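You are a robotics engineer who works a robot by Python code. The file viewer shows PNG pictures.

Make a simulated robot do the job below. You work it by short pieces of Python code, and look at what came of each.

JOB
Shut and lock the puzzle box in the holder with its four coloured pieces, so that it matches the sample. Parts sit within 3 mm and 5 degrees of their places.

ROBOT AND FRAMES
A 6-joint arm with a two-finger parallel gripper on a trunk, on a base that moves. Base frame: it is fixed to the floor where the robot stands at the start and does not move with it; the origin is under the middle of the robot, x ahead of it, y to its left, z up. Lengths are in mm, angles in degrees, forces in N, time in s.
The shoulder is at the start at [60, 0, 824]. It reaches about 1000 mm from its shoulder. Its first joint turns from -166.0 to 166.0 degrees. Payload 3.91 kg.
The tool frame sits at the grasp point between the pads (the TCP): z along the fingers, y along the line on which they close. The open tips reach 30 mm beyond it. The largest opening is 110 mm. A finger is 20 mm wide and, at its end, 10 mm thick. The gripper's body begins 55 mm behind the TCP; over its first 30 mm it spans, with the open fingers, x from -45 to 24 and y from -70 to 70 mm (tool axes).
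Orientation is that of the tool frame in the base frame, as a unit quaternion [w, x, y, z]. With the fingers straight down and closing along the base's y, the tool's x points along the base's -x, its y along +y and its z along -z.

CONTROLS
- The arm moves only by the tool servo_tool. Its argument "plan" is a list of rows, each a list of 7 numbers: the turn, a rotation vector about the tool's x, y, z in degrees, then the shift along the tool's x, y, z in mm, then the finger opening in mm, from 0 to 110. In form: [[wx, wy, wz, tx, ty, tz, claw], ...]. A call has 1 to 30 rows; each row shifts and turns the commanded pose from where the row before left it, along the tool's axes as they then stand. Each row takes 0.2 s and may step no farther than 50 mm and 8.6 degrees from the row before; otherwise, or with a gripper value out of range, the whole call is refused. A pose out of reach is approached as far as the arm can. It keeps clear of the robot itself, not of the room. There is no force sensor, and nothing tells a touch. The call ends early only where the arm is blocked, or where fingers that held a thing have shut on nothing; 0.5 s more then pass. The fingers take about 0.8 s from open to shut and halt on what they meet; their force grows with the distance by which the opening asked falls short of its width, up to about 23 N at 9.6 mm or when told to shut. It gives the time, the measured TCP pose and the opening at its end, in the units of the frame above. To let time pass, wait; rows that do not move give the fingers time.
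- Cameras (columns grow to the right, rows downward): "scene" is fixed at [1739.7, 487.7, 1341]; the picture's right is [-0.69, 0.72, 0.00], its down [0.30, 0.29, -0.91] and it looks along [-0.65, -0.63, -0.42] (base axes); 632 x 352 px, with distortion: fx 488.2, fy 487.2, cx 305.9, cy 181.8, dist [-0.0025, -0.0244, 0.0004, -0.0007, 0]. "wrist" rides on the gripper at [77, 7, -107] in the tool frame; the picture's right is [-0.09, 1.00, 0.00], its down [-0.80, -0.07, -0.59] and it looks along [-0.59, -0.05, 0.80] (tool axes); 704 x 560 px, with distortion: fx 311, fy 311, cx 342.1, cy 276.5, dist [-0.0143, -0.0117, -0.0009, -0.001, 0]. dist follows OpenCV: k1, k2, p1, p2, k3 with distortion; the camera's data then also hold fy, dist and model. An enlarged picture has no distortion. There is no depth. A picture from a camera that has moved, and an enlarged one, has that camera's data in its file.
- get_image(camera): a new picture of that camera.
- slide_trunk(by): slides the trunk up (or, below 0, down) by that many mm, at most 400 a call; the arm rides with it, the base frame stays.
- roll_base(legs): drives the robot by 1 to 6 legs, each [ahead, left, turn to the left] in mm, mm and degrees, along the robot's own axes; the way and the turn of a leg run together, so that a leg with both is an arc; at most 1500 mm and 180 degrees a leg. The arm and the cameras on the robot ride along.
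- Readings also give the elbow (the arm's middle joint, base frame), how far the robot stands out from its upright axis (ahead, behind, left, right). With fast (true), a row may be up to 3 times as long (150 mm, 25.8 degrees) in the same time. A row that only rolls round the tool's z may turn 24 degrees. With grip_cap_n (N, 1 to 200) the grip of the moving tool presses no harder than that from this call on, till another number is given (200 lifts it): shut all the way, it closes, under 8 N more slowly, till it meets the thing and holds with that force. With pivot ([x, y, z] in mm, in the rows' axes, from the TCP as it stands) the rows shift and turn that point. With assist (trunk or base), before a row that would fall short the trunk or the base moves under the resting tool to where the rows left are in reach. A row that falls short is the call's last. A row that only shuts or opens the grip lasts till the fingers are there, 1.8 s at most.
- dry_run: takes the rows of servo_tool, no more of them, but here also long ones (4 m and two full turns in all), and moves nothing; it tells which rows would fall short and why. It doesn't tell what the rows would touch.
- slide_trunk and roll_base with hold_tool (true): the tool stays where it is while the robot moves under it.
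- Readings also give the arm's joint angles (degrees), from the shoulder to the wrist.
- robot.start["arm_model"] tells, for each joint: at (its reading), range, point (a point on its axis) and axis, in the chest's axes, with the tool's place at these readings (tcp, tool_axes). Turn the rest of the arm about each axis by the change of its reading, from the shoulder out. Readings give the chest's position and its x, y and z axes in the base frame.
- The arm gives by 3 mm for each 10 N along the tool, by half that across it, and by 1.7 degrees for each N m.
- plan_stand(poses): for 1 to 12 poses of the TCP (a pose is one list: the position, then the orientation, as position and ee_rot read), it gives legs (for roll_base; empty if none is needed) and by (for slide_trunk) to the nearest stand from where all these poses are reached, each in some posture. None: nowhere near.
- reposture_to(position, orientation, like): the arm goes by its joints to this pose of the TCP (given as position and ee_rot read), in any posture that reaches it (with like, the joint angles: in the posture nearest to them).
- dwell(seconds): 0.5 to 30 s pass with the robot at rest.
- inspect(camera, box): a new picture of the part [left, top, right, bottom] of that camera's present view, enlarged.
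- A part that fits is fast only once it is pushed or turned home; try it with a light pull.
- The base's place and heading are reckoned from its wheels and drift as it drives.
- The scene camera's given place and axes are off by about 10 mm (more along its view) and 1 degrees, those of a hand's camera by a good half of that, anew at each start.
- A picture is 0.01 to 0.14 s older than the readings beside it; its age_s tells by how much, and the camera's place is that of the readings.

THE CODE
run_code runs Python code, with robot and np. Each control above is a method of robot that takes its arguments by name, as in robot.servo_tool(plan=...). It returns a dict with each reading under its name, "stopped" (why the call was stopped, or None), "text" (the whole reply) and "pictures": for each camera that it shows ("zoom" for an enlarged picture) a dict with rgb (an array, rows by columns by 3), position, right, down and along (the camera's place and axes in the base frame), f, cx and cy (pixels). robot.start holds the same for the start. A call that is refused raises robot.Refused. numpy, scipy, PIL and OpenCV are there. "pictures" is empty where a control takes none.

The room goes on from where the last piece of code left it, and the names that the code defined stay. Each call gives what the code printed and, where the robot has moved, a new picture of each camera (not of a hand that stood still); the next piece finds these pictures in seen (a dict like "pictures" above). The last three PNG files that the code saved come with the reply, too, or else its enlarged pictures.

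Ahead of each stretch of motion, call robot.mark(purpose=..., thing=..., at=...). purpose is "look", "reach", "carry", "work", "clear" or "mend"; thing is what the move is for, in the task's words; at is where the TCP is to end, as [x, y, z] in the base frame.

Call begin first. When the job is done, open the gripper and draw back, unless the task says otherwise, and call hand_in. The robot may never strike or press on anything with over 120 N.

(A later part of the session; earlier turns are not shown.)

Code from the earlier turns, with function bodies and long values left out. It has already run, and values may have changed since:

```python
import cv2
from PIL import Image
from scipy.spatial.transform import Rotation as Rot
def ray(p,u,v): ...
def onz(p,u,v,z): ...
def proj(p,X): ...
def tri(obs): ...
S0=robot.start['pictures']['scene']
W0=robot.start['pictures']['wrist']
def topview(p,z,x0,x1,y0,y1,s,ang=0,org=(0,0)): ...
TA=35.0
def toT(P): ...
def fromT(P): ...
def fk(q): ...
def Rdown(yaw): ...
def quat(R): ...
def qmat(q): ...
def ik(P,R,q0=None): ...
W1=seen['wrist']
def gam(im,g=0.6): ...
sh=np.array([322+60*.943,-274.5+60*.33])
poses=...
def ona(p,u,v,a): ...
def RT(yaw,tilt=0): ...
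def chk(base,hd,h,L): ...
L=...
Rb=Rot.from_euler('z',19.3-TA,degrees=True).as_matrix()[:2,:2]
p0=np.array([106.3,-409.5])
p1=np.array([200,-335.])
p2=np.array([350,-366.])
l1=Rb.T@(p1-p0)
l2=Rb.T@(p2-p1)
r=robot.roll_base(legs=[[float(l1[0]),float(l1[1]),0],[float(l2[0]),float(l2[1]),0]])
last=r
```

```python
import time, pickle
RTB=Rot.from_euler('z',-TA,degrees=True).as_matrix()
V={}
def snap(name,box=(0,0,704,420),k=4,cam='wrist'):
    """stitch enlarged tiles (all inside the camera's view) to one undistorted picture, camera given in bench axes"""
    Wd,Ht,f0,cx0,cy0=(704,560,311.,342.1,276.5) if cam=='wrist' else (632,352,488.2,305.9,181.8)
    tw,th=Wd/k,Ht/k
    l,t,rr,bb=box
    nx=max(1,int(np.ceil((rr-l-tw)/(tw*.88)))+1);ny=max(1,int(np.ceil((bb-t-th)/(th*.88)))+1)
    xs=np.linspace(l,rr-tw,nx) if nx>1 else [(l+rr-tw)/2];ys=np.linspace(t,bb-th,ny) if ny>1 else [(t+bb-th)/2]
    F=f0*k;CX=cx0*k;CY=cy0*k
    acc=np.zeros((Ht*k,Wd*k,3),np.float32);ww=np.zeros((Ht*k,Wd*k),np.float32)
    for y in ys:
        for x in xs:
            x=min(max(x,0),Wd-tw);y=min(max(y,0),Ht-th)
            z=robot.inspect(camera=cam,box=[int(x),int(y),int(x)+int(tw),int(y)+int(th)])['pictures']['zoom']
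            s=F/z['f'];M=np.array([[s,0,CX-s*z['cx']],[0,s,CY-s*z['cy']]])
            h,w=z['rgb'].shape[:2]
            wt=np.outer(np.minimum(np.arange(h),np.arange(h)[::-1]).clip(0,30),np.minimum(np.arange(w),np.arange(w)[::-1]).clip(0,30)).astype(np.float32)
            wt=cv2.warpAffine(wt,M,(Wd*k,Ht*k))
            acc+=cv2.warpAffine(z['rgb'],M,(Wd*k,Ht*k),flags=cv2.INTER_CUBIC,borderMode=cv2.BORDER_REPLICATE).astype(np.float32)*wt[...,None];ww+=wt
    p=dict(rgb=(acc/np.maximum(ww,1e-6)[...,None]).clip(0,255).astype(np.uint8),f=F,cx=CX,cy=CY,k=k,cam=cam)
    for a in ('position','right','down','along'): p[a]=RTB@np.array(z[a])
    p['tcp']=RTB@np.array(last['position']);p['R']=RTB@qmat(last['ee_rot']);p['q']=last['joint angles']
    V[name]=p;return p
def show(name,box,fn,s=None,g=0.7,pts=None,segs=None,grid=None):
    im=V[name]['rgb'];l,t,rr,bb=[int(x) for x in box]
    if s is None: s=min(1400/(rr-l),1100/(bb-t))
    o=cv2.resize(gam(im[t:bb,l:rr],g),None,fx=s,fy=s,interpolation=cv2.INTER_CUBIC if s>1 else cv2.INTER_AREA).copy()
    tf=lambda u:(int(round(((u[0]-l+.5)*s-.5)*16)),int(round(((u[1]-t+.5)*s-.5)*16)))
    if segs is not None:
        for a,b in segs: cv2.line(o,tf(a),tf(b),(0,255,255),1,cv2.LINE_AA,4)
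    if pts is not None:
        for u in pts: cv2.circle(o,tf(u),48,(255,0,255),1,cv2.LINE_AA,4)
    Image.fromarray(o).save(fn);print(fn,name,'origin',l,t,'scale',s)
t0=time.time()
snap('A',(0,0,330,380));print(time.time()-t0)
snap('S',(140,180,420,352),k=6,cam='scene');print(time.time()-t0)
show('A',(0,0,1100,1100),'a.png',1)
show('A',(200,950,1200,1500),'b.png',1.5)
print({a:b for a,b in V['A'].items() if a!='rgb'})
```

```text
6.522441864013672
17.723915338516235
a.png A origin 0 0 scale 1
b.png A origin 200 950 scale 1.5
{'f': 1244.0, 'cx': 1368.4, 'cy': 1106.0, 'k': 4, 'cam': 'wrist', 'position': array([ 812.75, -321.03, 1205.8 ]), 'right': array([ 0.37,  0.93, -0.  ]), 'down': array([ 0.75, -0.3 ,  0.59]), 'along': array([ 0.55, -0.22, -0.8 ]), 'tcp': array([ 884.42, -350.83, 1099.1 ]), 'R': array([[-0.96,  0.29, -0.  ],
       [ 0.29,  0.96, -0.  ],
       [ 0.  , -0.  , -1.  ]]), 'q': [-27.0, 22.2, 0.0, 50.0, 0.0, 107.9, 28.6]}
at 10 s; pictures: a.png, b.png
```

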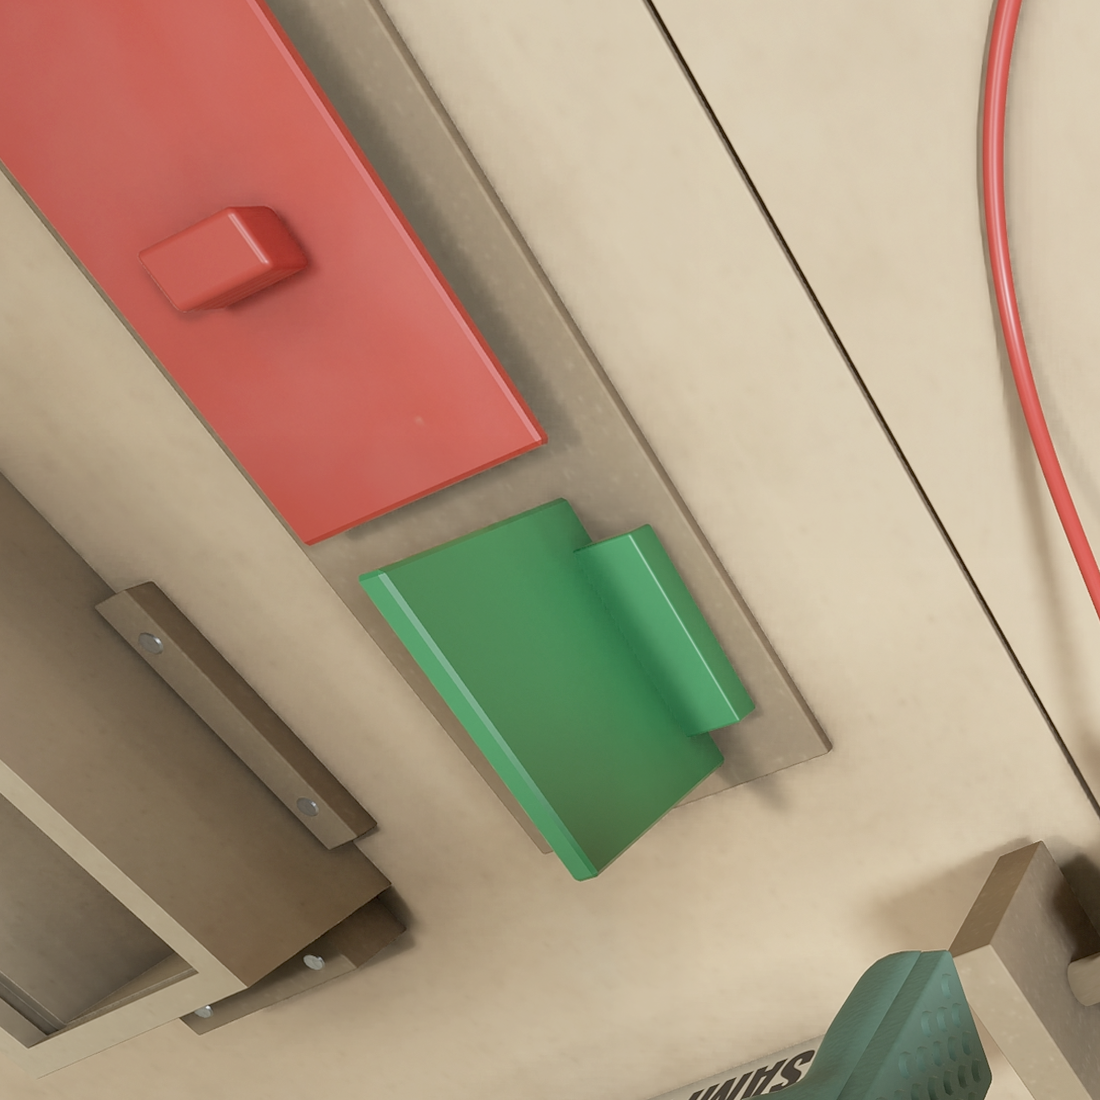

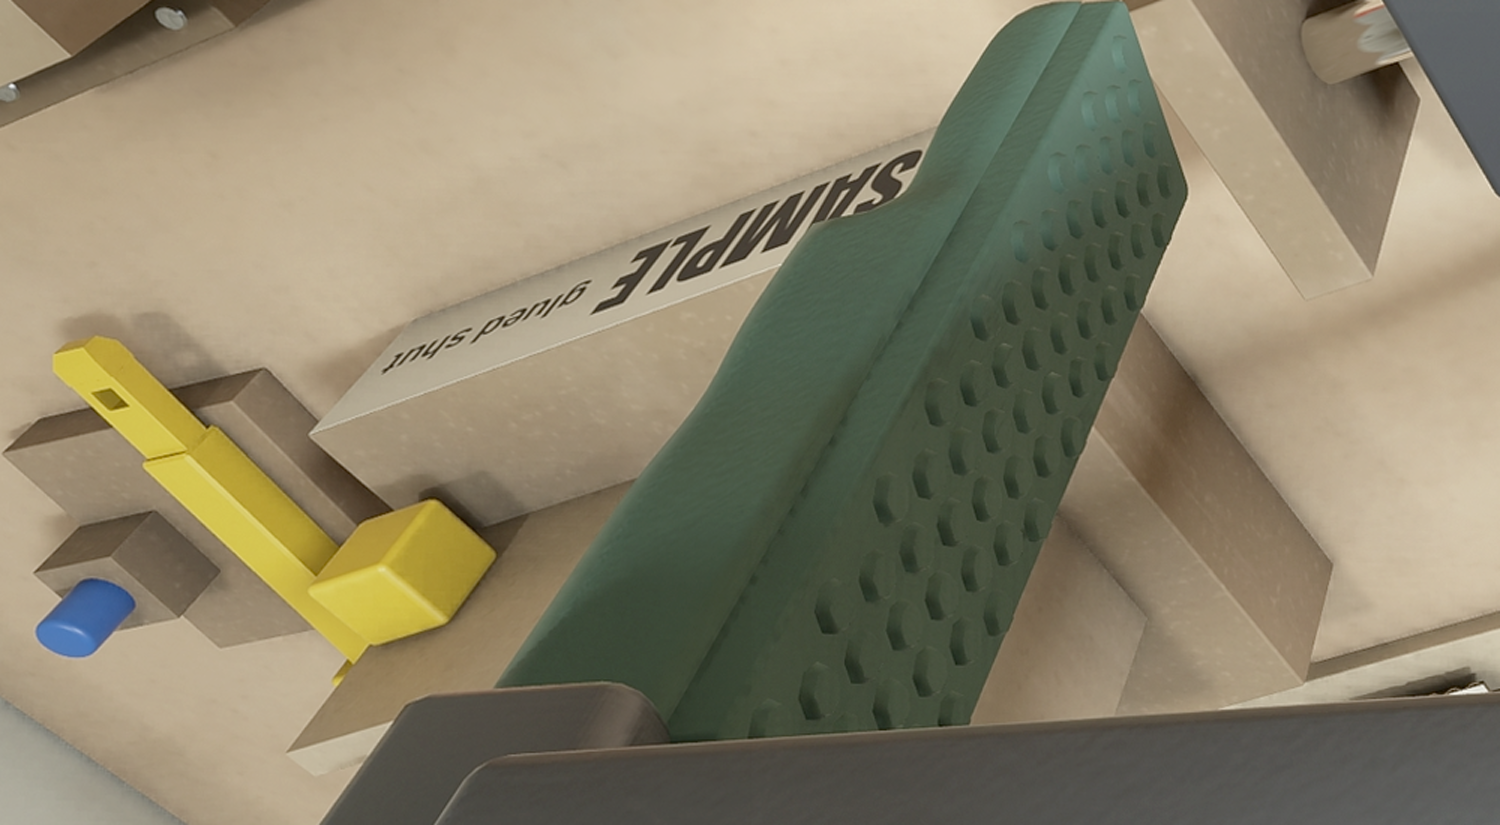

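```python
cmdP=RTB@np.array(last['position']);cmdR=RTB@qmat(last['ee_rot']);cmdG=110.
LOG=[]
def meas(): return RTB@np.array(last['position']),RTB@qmat(last['ee_rot'])
def plan_rows(wps,v=40,w=7.5,smooth=True,blend=0):
    """wps: list of (P,R,gap) in bench axes; v mm a row, w degrees a row"""
    Ps=[cmdP];Rs=[cmdR];Gs=[cmdG]
    for P,R,g in wps:
        Ps.append(np.array(P,float));Rs.append(Rs[-1] if R is None else R);Gs.append(Gs[-1] if g is None else g)
    vs=v if np.ndim(v) else [v]*len(wps)
    du=[max(np.linalg.norm(Ps[i+1]-Ps[i])/vs[i],np.degrees(Rot.from_matrix(Rs[i].T@Rs[i+1]).magnitude())/w,1e-3) for i in range(len(wps))]
    U=np.r_[0,np.cumsum(du)];T=U[-1]
    if smooth and T>1.5:
        n=int(np.ceil(T+1.0));wt=np.ones(n);wt[0]=wt[-1]=.5
    else:
        n=int(np.ceil(T));wt=np.ones(n)
    us=np.cumsum(wt)/wt.sum()*T
    def at(u):
        i=min(np.searchsorted(U,u,side='right')-1,len(du)-1);f=(u-U[i])/du[i]
        return Ps[i]+f*(Ps[i+1]-Ps[i]),Rs[i]@Rot.from_rotvec(f*Rot.from_matrix(Rs[i].T@Rs[i+1]).as_rotvec()).as_matrix(),Gs[i]+f*(Gs[i+1]-Gs[i])
    rows=[];P0,R0=cmdP,cmdR
    for u in us:
        P,R,g=at(u)
        rows.append([float(x) for x in np.r_[np.degrees(Rot.from_matrix(R0.T@R).as_rotvec()),R0.T@(P-P0),np.clip(g,0,110)]])
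        P0,R0=P,R
    return rows,(Ps[-1],Rs[-1],Gs[-1])
def report():
    P,R=meas()
    print('t',last['clock'],'meas',P,'meas-cmd',P-cmdP,'rot err',np.degrees(Rot.from_matrix(R@cmdR.T).as_rotvec()),'gap',last['finger_gap'],'q',last['joint angles'],'chest z',last['chest position'][2],'STOP' if last['stopped'] else '',last['stopped'] or '')
def go(wps,v=40,w=7.5,extra=None,**kw):
    global cmdP,cmdR,cmdG,last
    rows,end=plan_rows(wps,v,w)
    if extra: rows+=extra;end=(end[0],end[1],extra[-1][6])
    assert len(rows)<=30,len(rows)
    last=robot.servo_tool(plan=rows,**kw)
    cmdP,cmdR,cmdG=end
    LOG.append((cmdP,cmdR,*meas()))
    report()
    if last['stopped']: print(last['text'])
def mark(purpose,thing,P): robot.mark(purpose=purpose,thing=thing,at=[float(x) for x in fromT(P)])
wp=[((690,-660,990),RT(0),110)]
print(robot.dry_run(plan=plan_rows(wp)[0])['text'])
mark('reach','red lid',(720,-605,830))
go(wp)
snap('B',(0,0,560,360))
show('B',(300,0,2100,1440),'a.png',0.75)
```

```text
every row is in reach
t 12.3 meas [ 690.   -660.04  988.6 ] meas-cmd [ 0.   -0.04 -1.4 ] rot err [0.03 0.11 0.02] gap 110.2 q [19.4, 11.0, 0.0, 80.7, 0.0, 88.4, -34.8] chest z 824.3  
a.png B origin 300 0 scale 0.75
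at 12 s; pictures: scene, wrist, a.png
```

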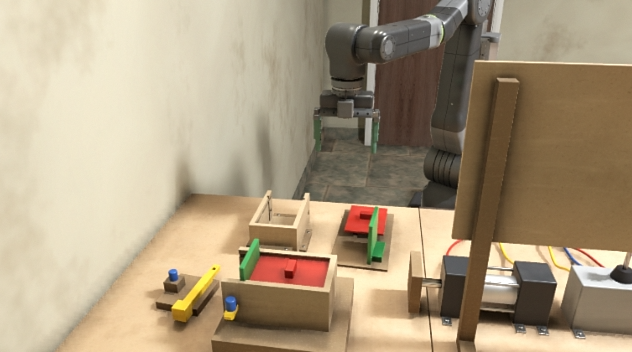

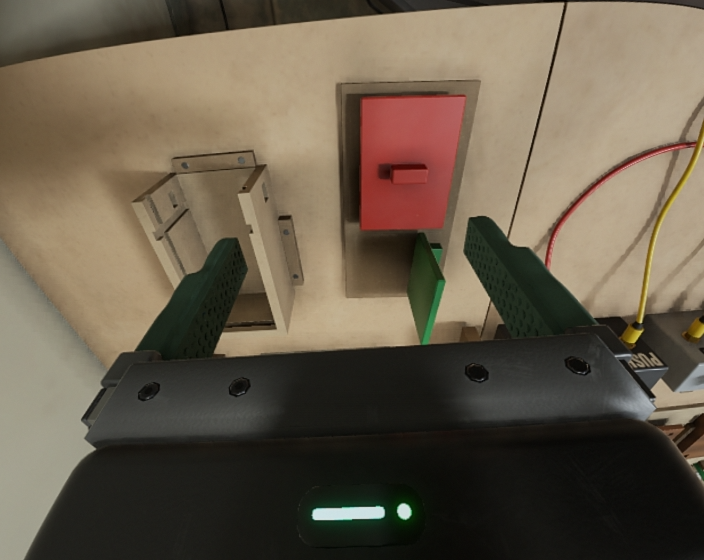

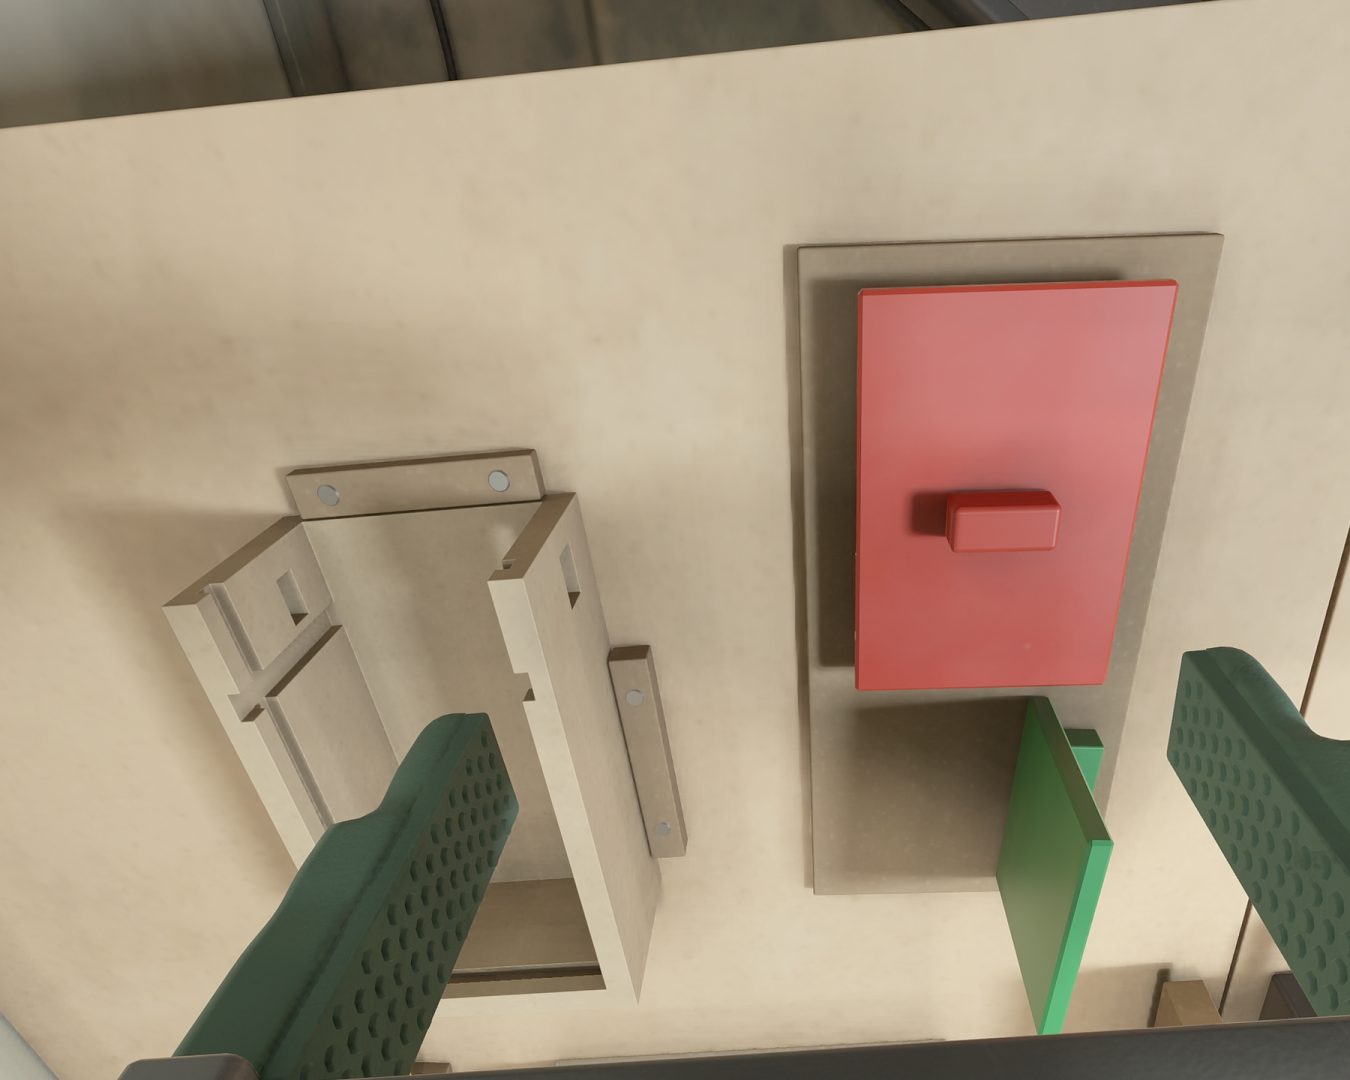

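```python
show('B',(490,620,850,1000),'a.png',3)
show('B',(860,620,1220,1000),'b.png',3)
show('B',(860,900,1260,1380),'c.png',2.5)
```

```text
a.png B origin 490 620 scale 3
b.png B origin 860 620 scale 3
c.png B origin 860 900 scale 2.5
at 12 s; pictures: a.png, b.png, c.png
```

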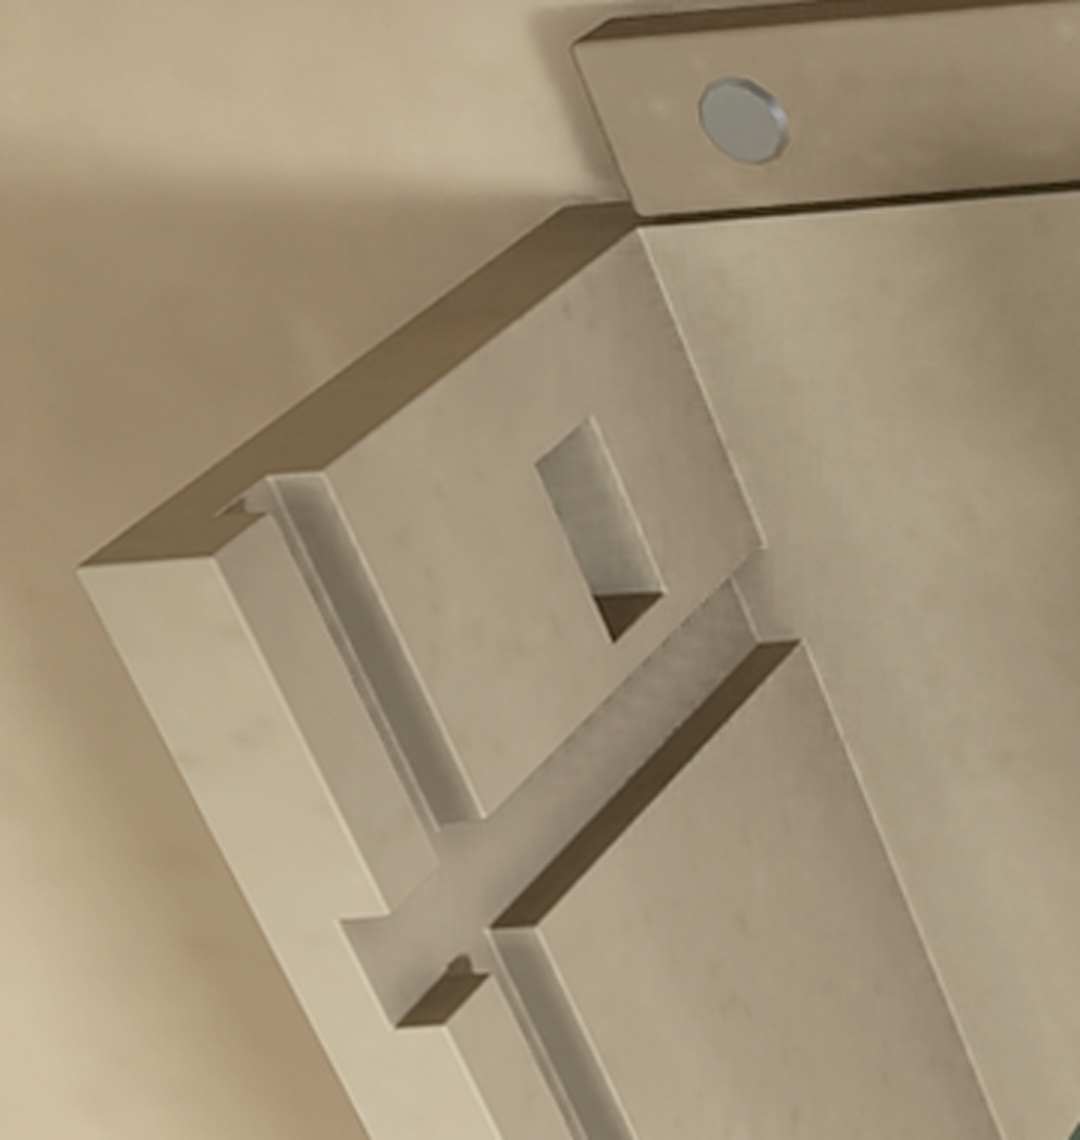

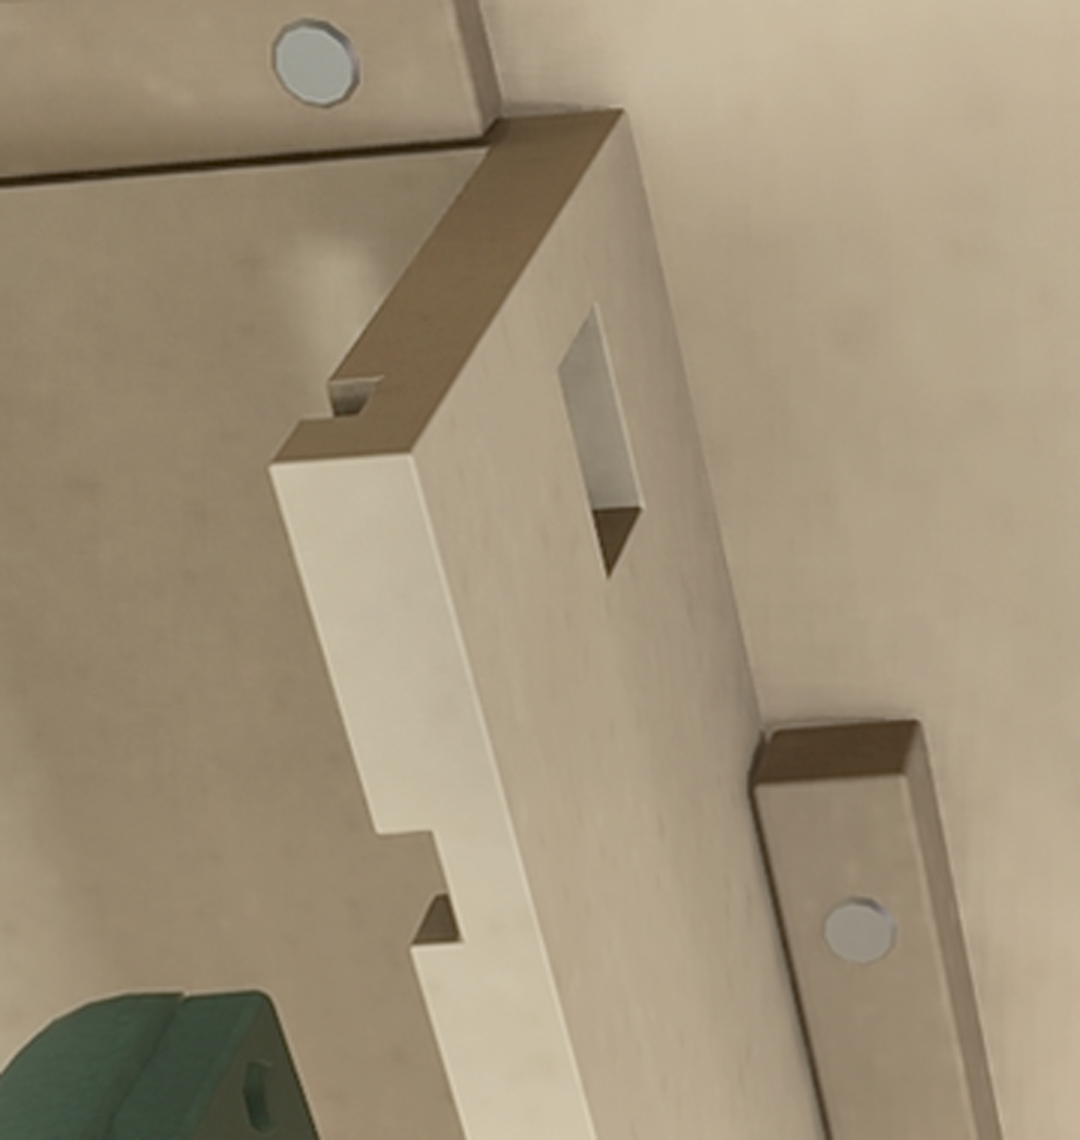

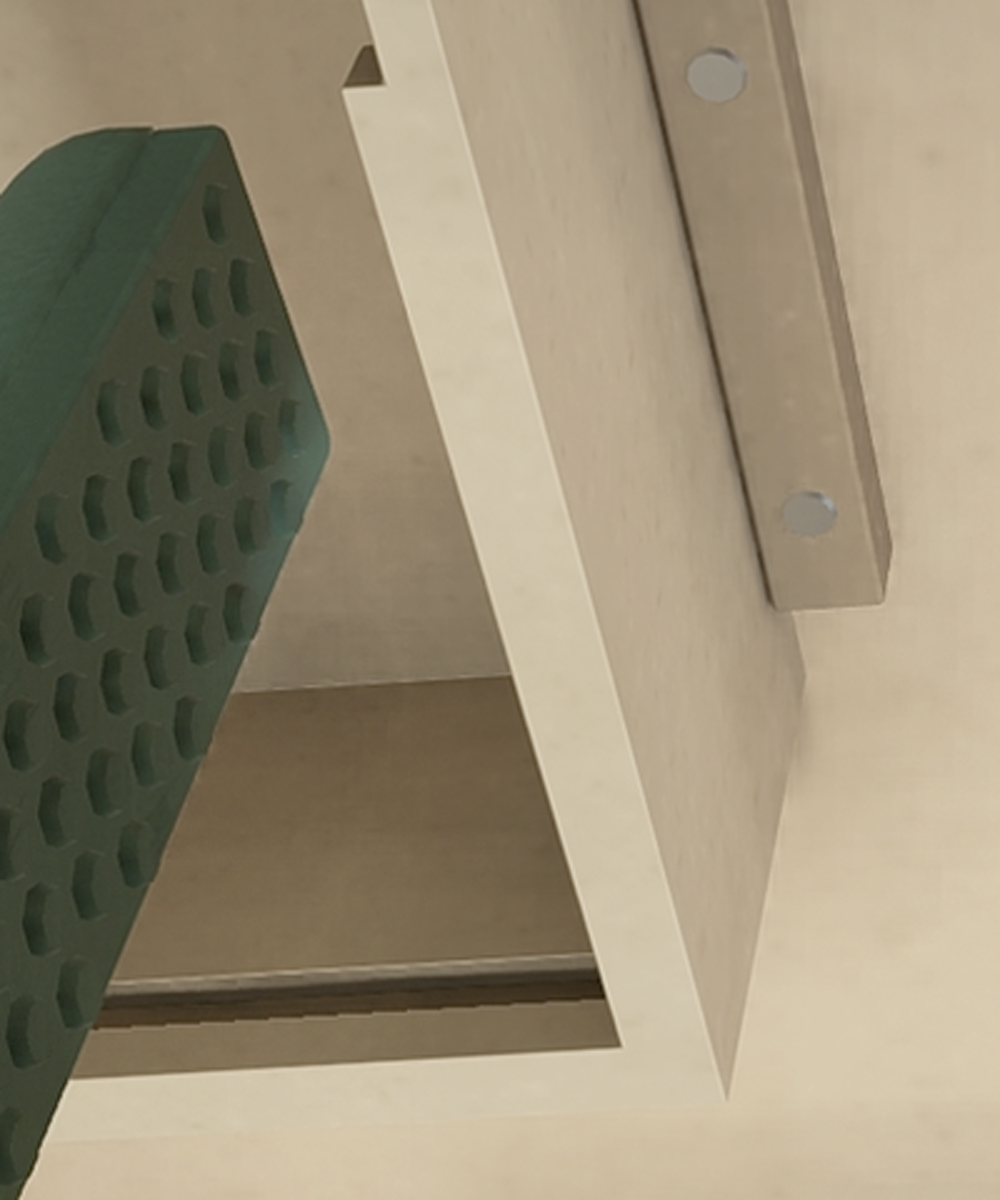

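```python
show('B',(1340,290,1960,960),'a.png',2)
show('B',(1600,840,2040,1400),'b.png',2)
show('S',(1440,1120,1900,1540),'c.png',3)
```

```text
a.png B origin 1340 290 scale 2
b.png B origin 1600 840 scale 2
c.png S origin 1440 1120 scale 3
at 12 s; pictures: a.png, b.png, c.png
```

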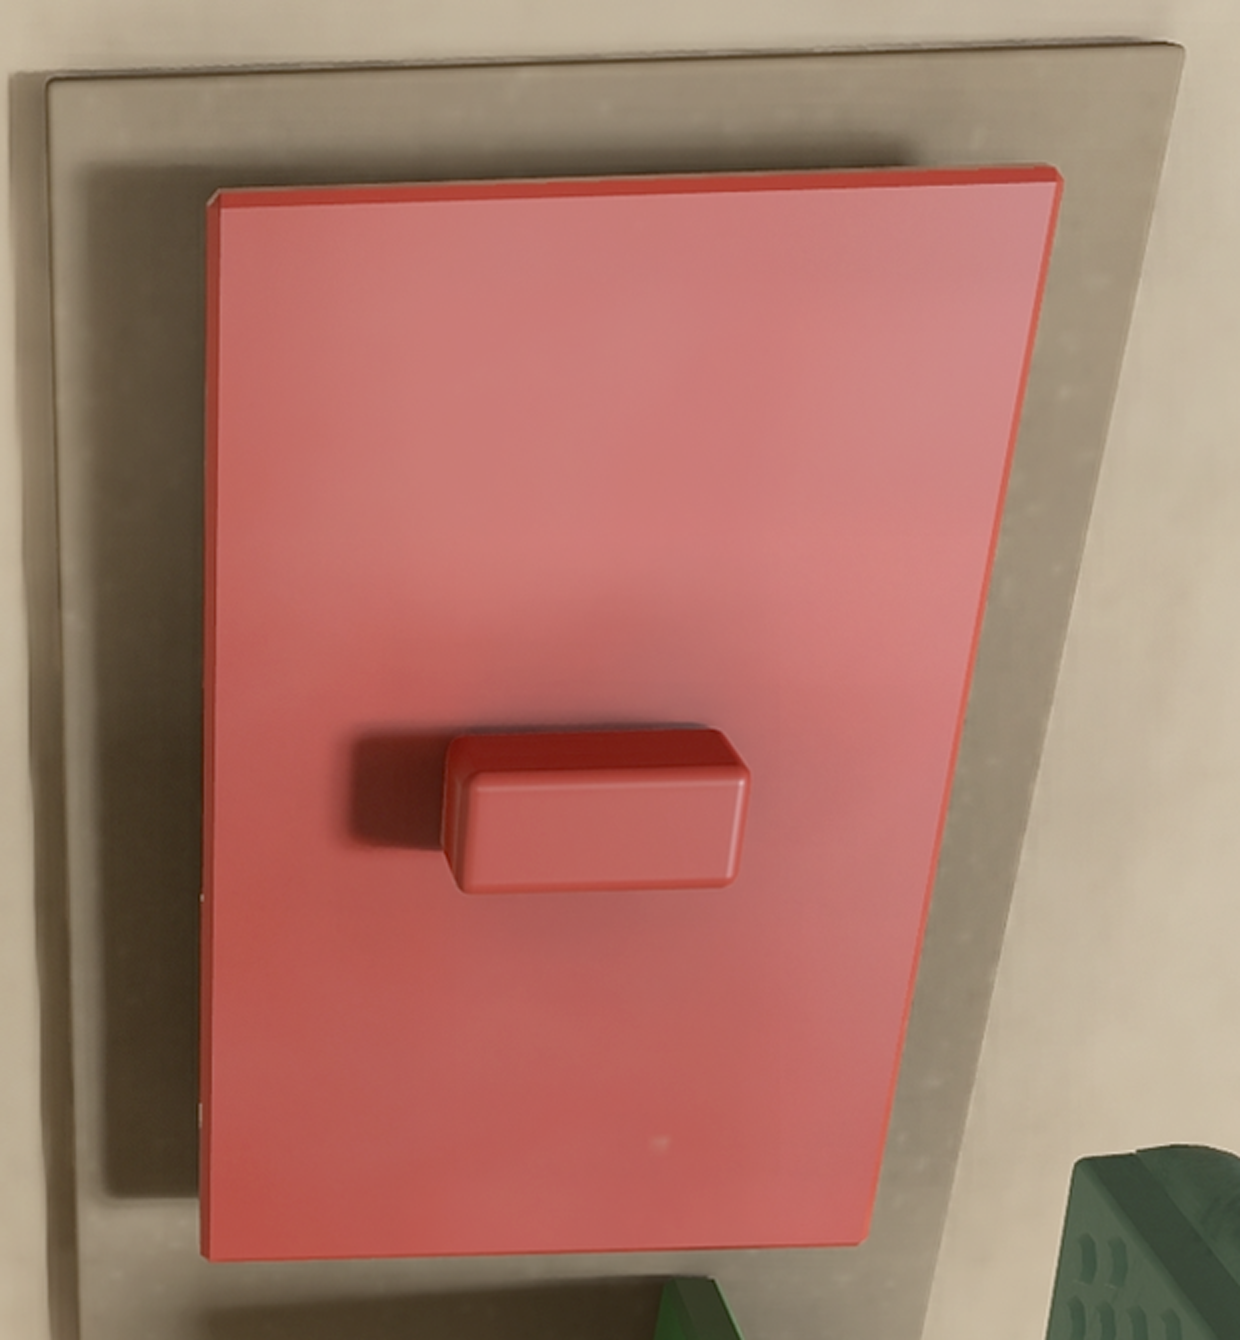

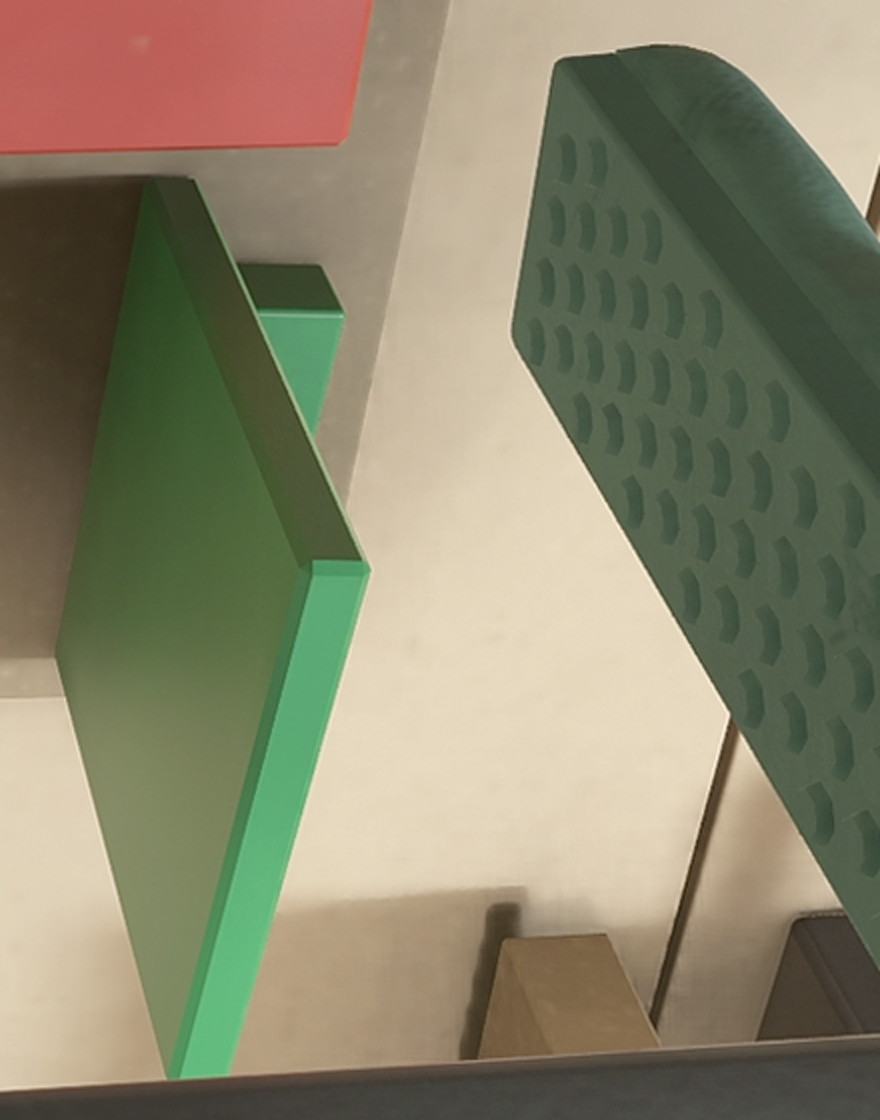

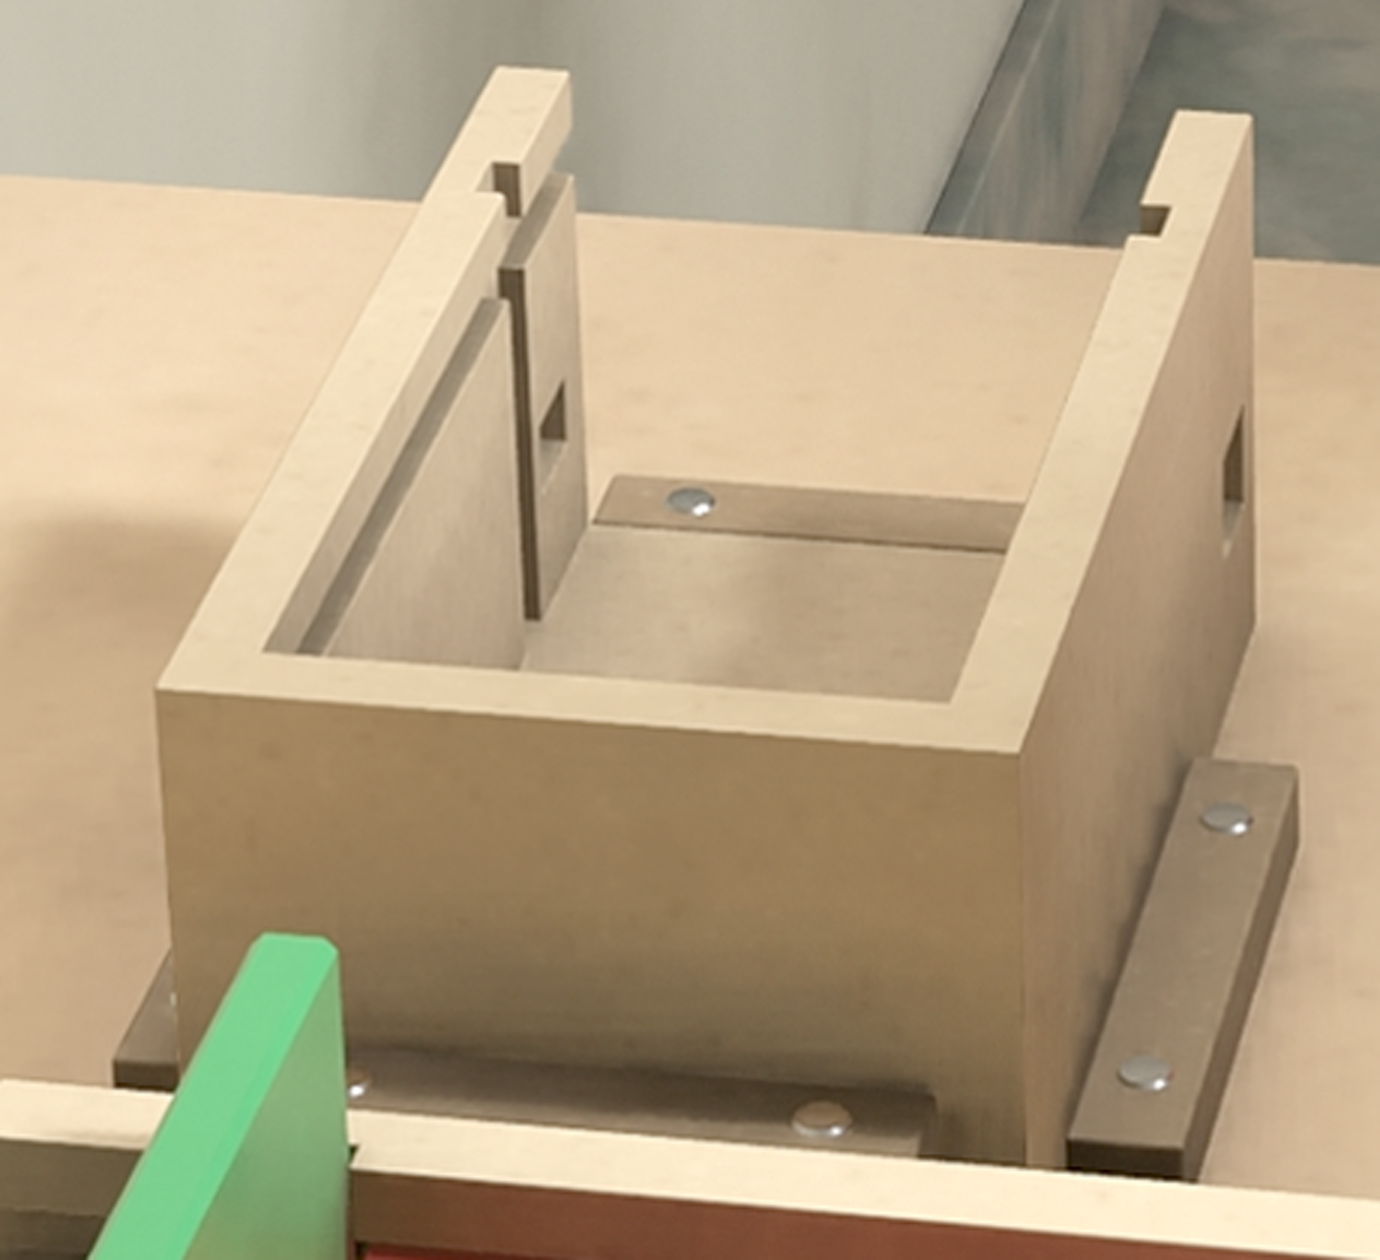

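```python
show('S',(1990,1200,2390,1640),'a.png',3)
show('A',(280,380,860,920),'b.png',2)
show('A',(0,560,440,1100),'c.png',2)
```

```text
a.png S origin 1990 1200 scale 3
b.png A origin 280 380 scale 2
c.png A origin 0 560 scale 2
at 12 s; pictures: a.png, b.png, c.png
```

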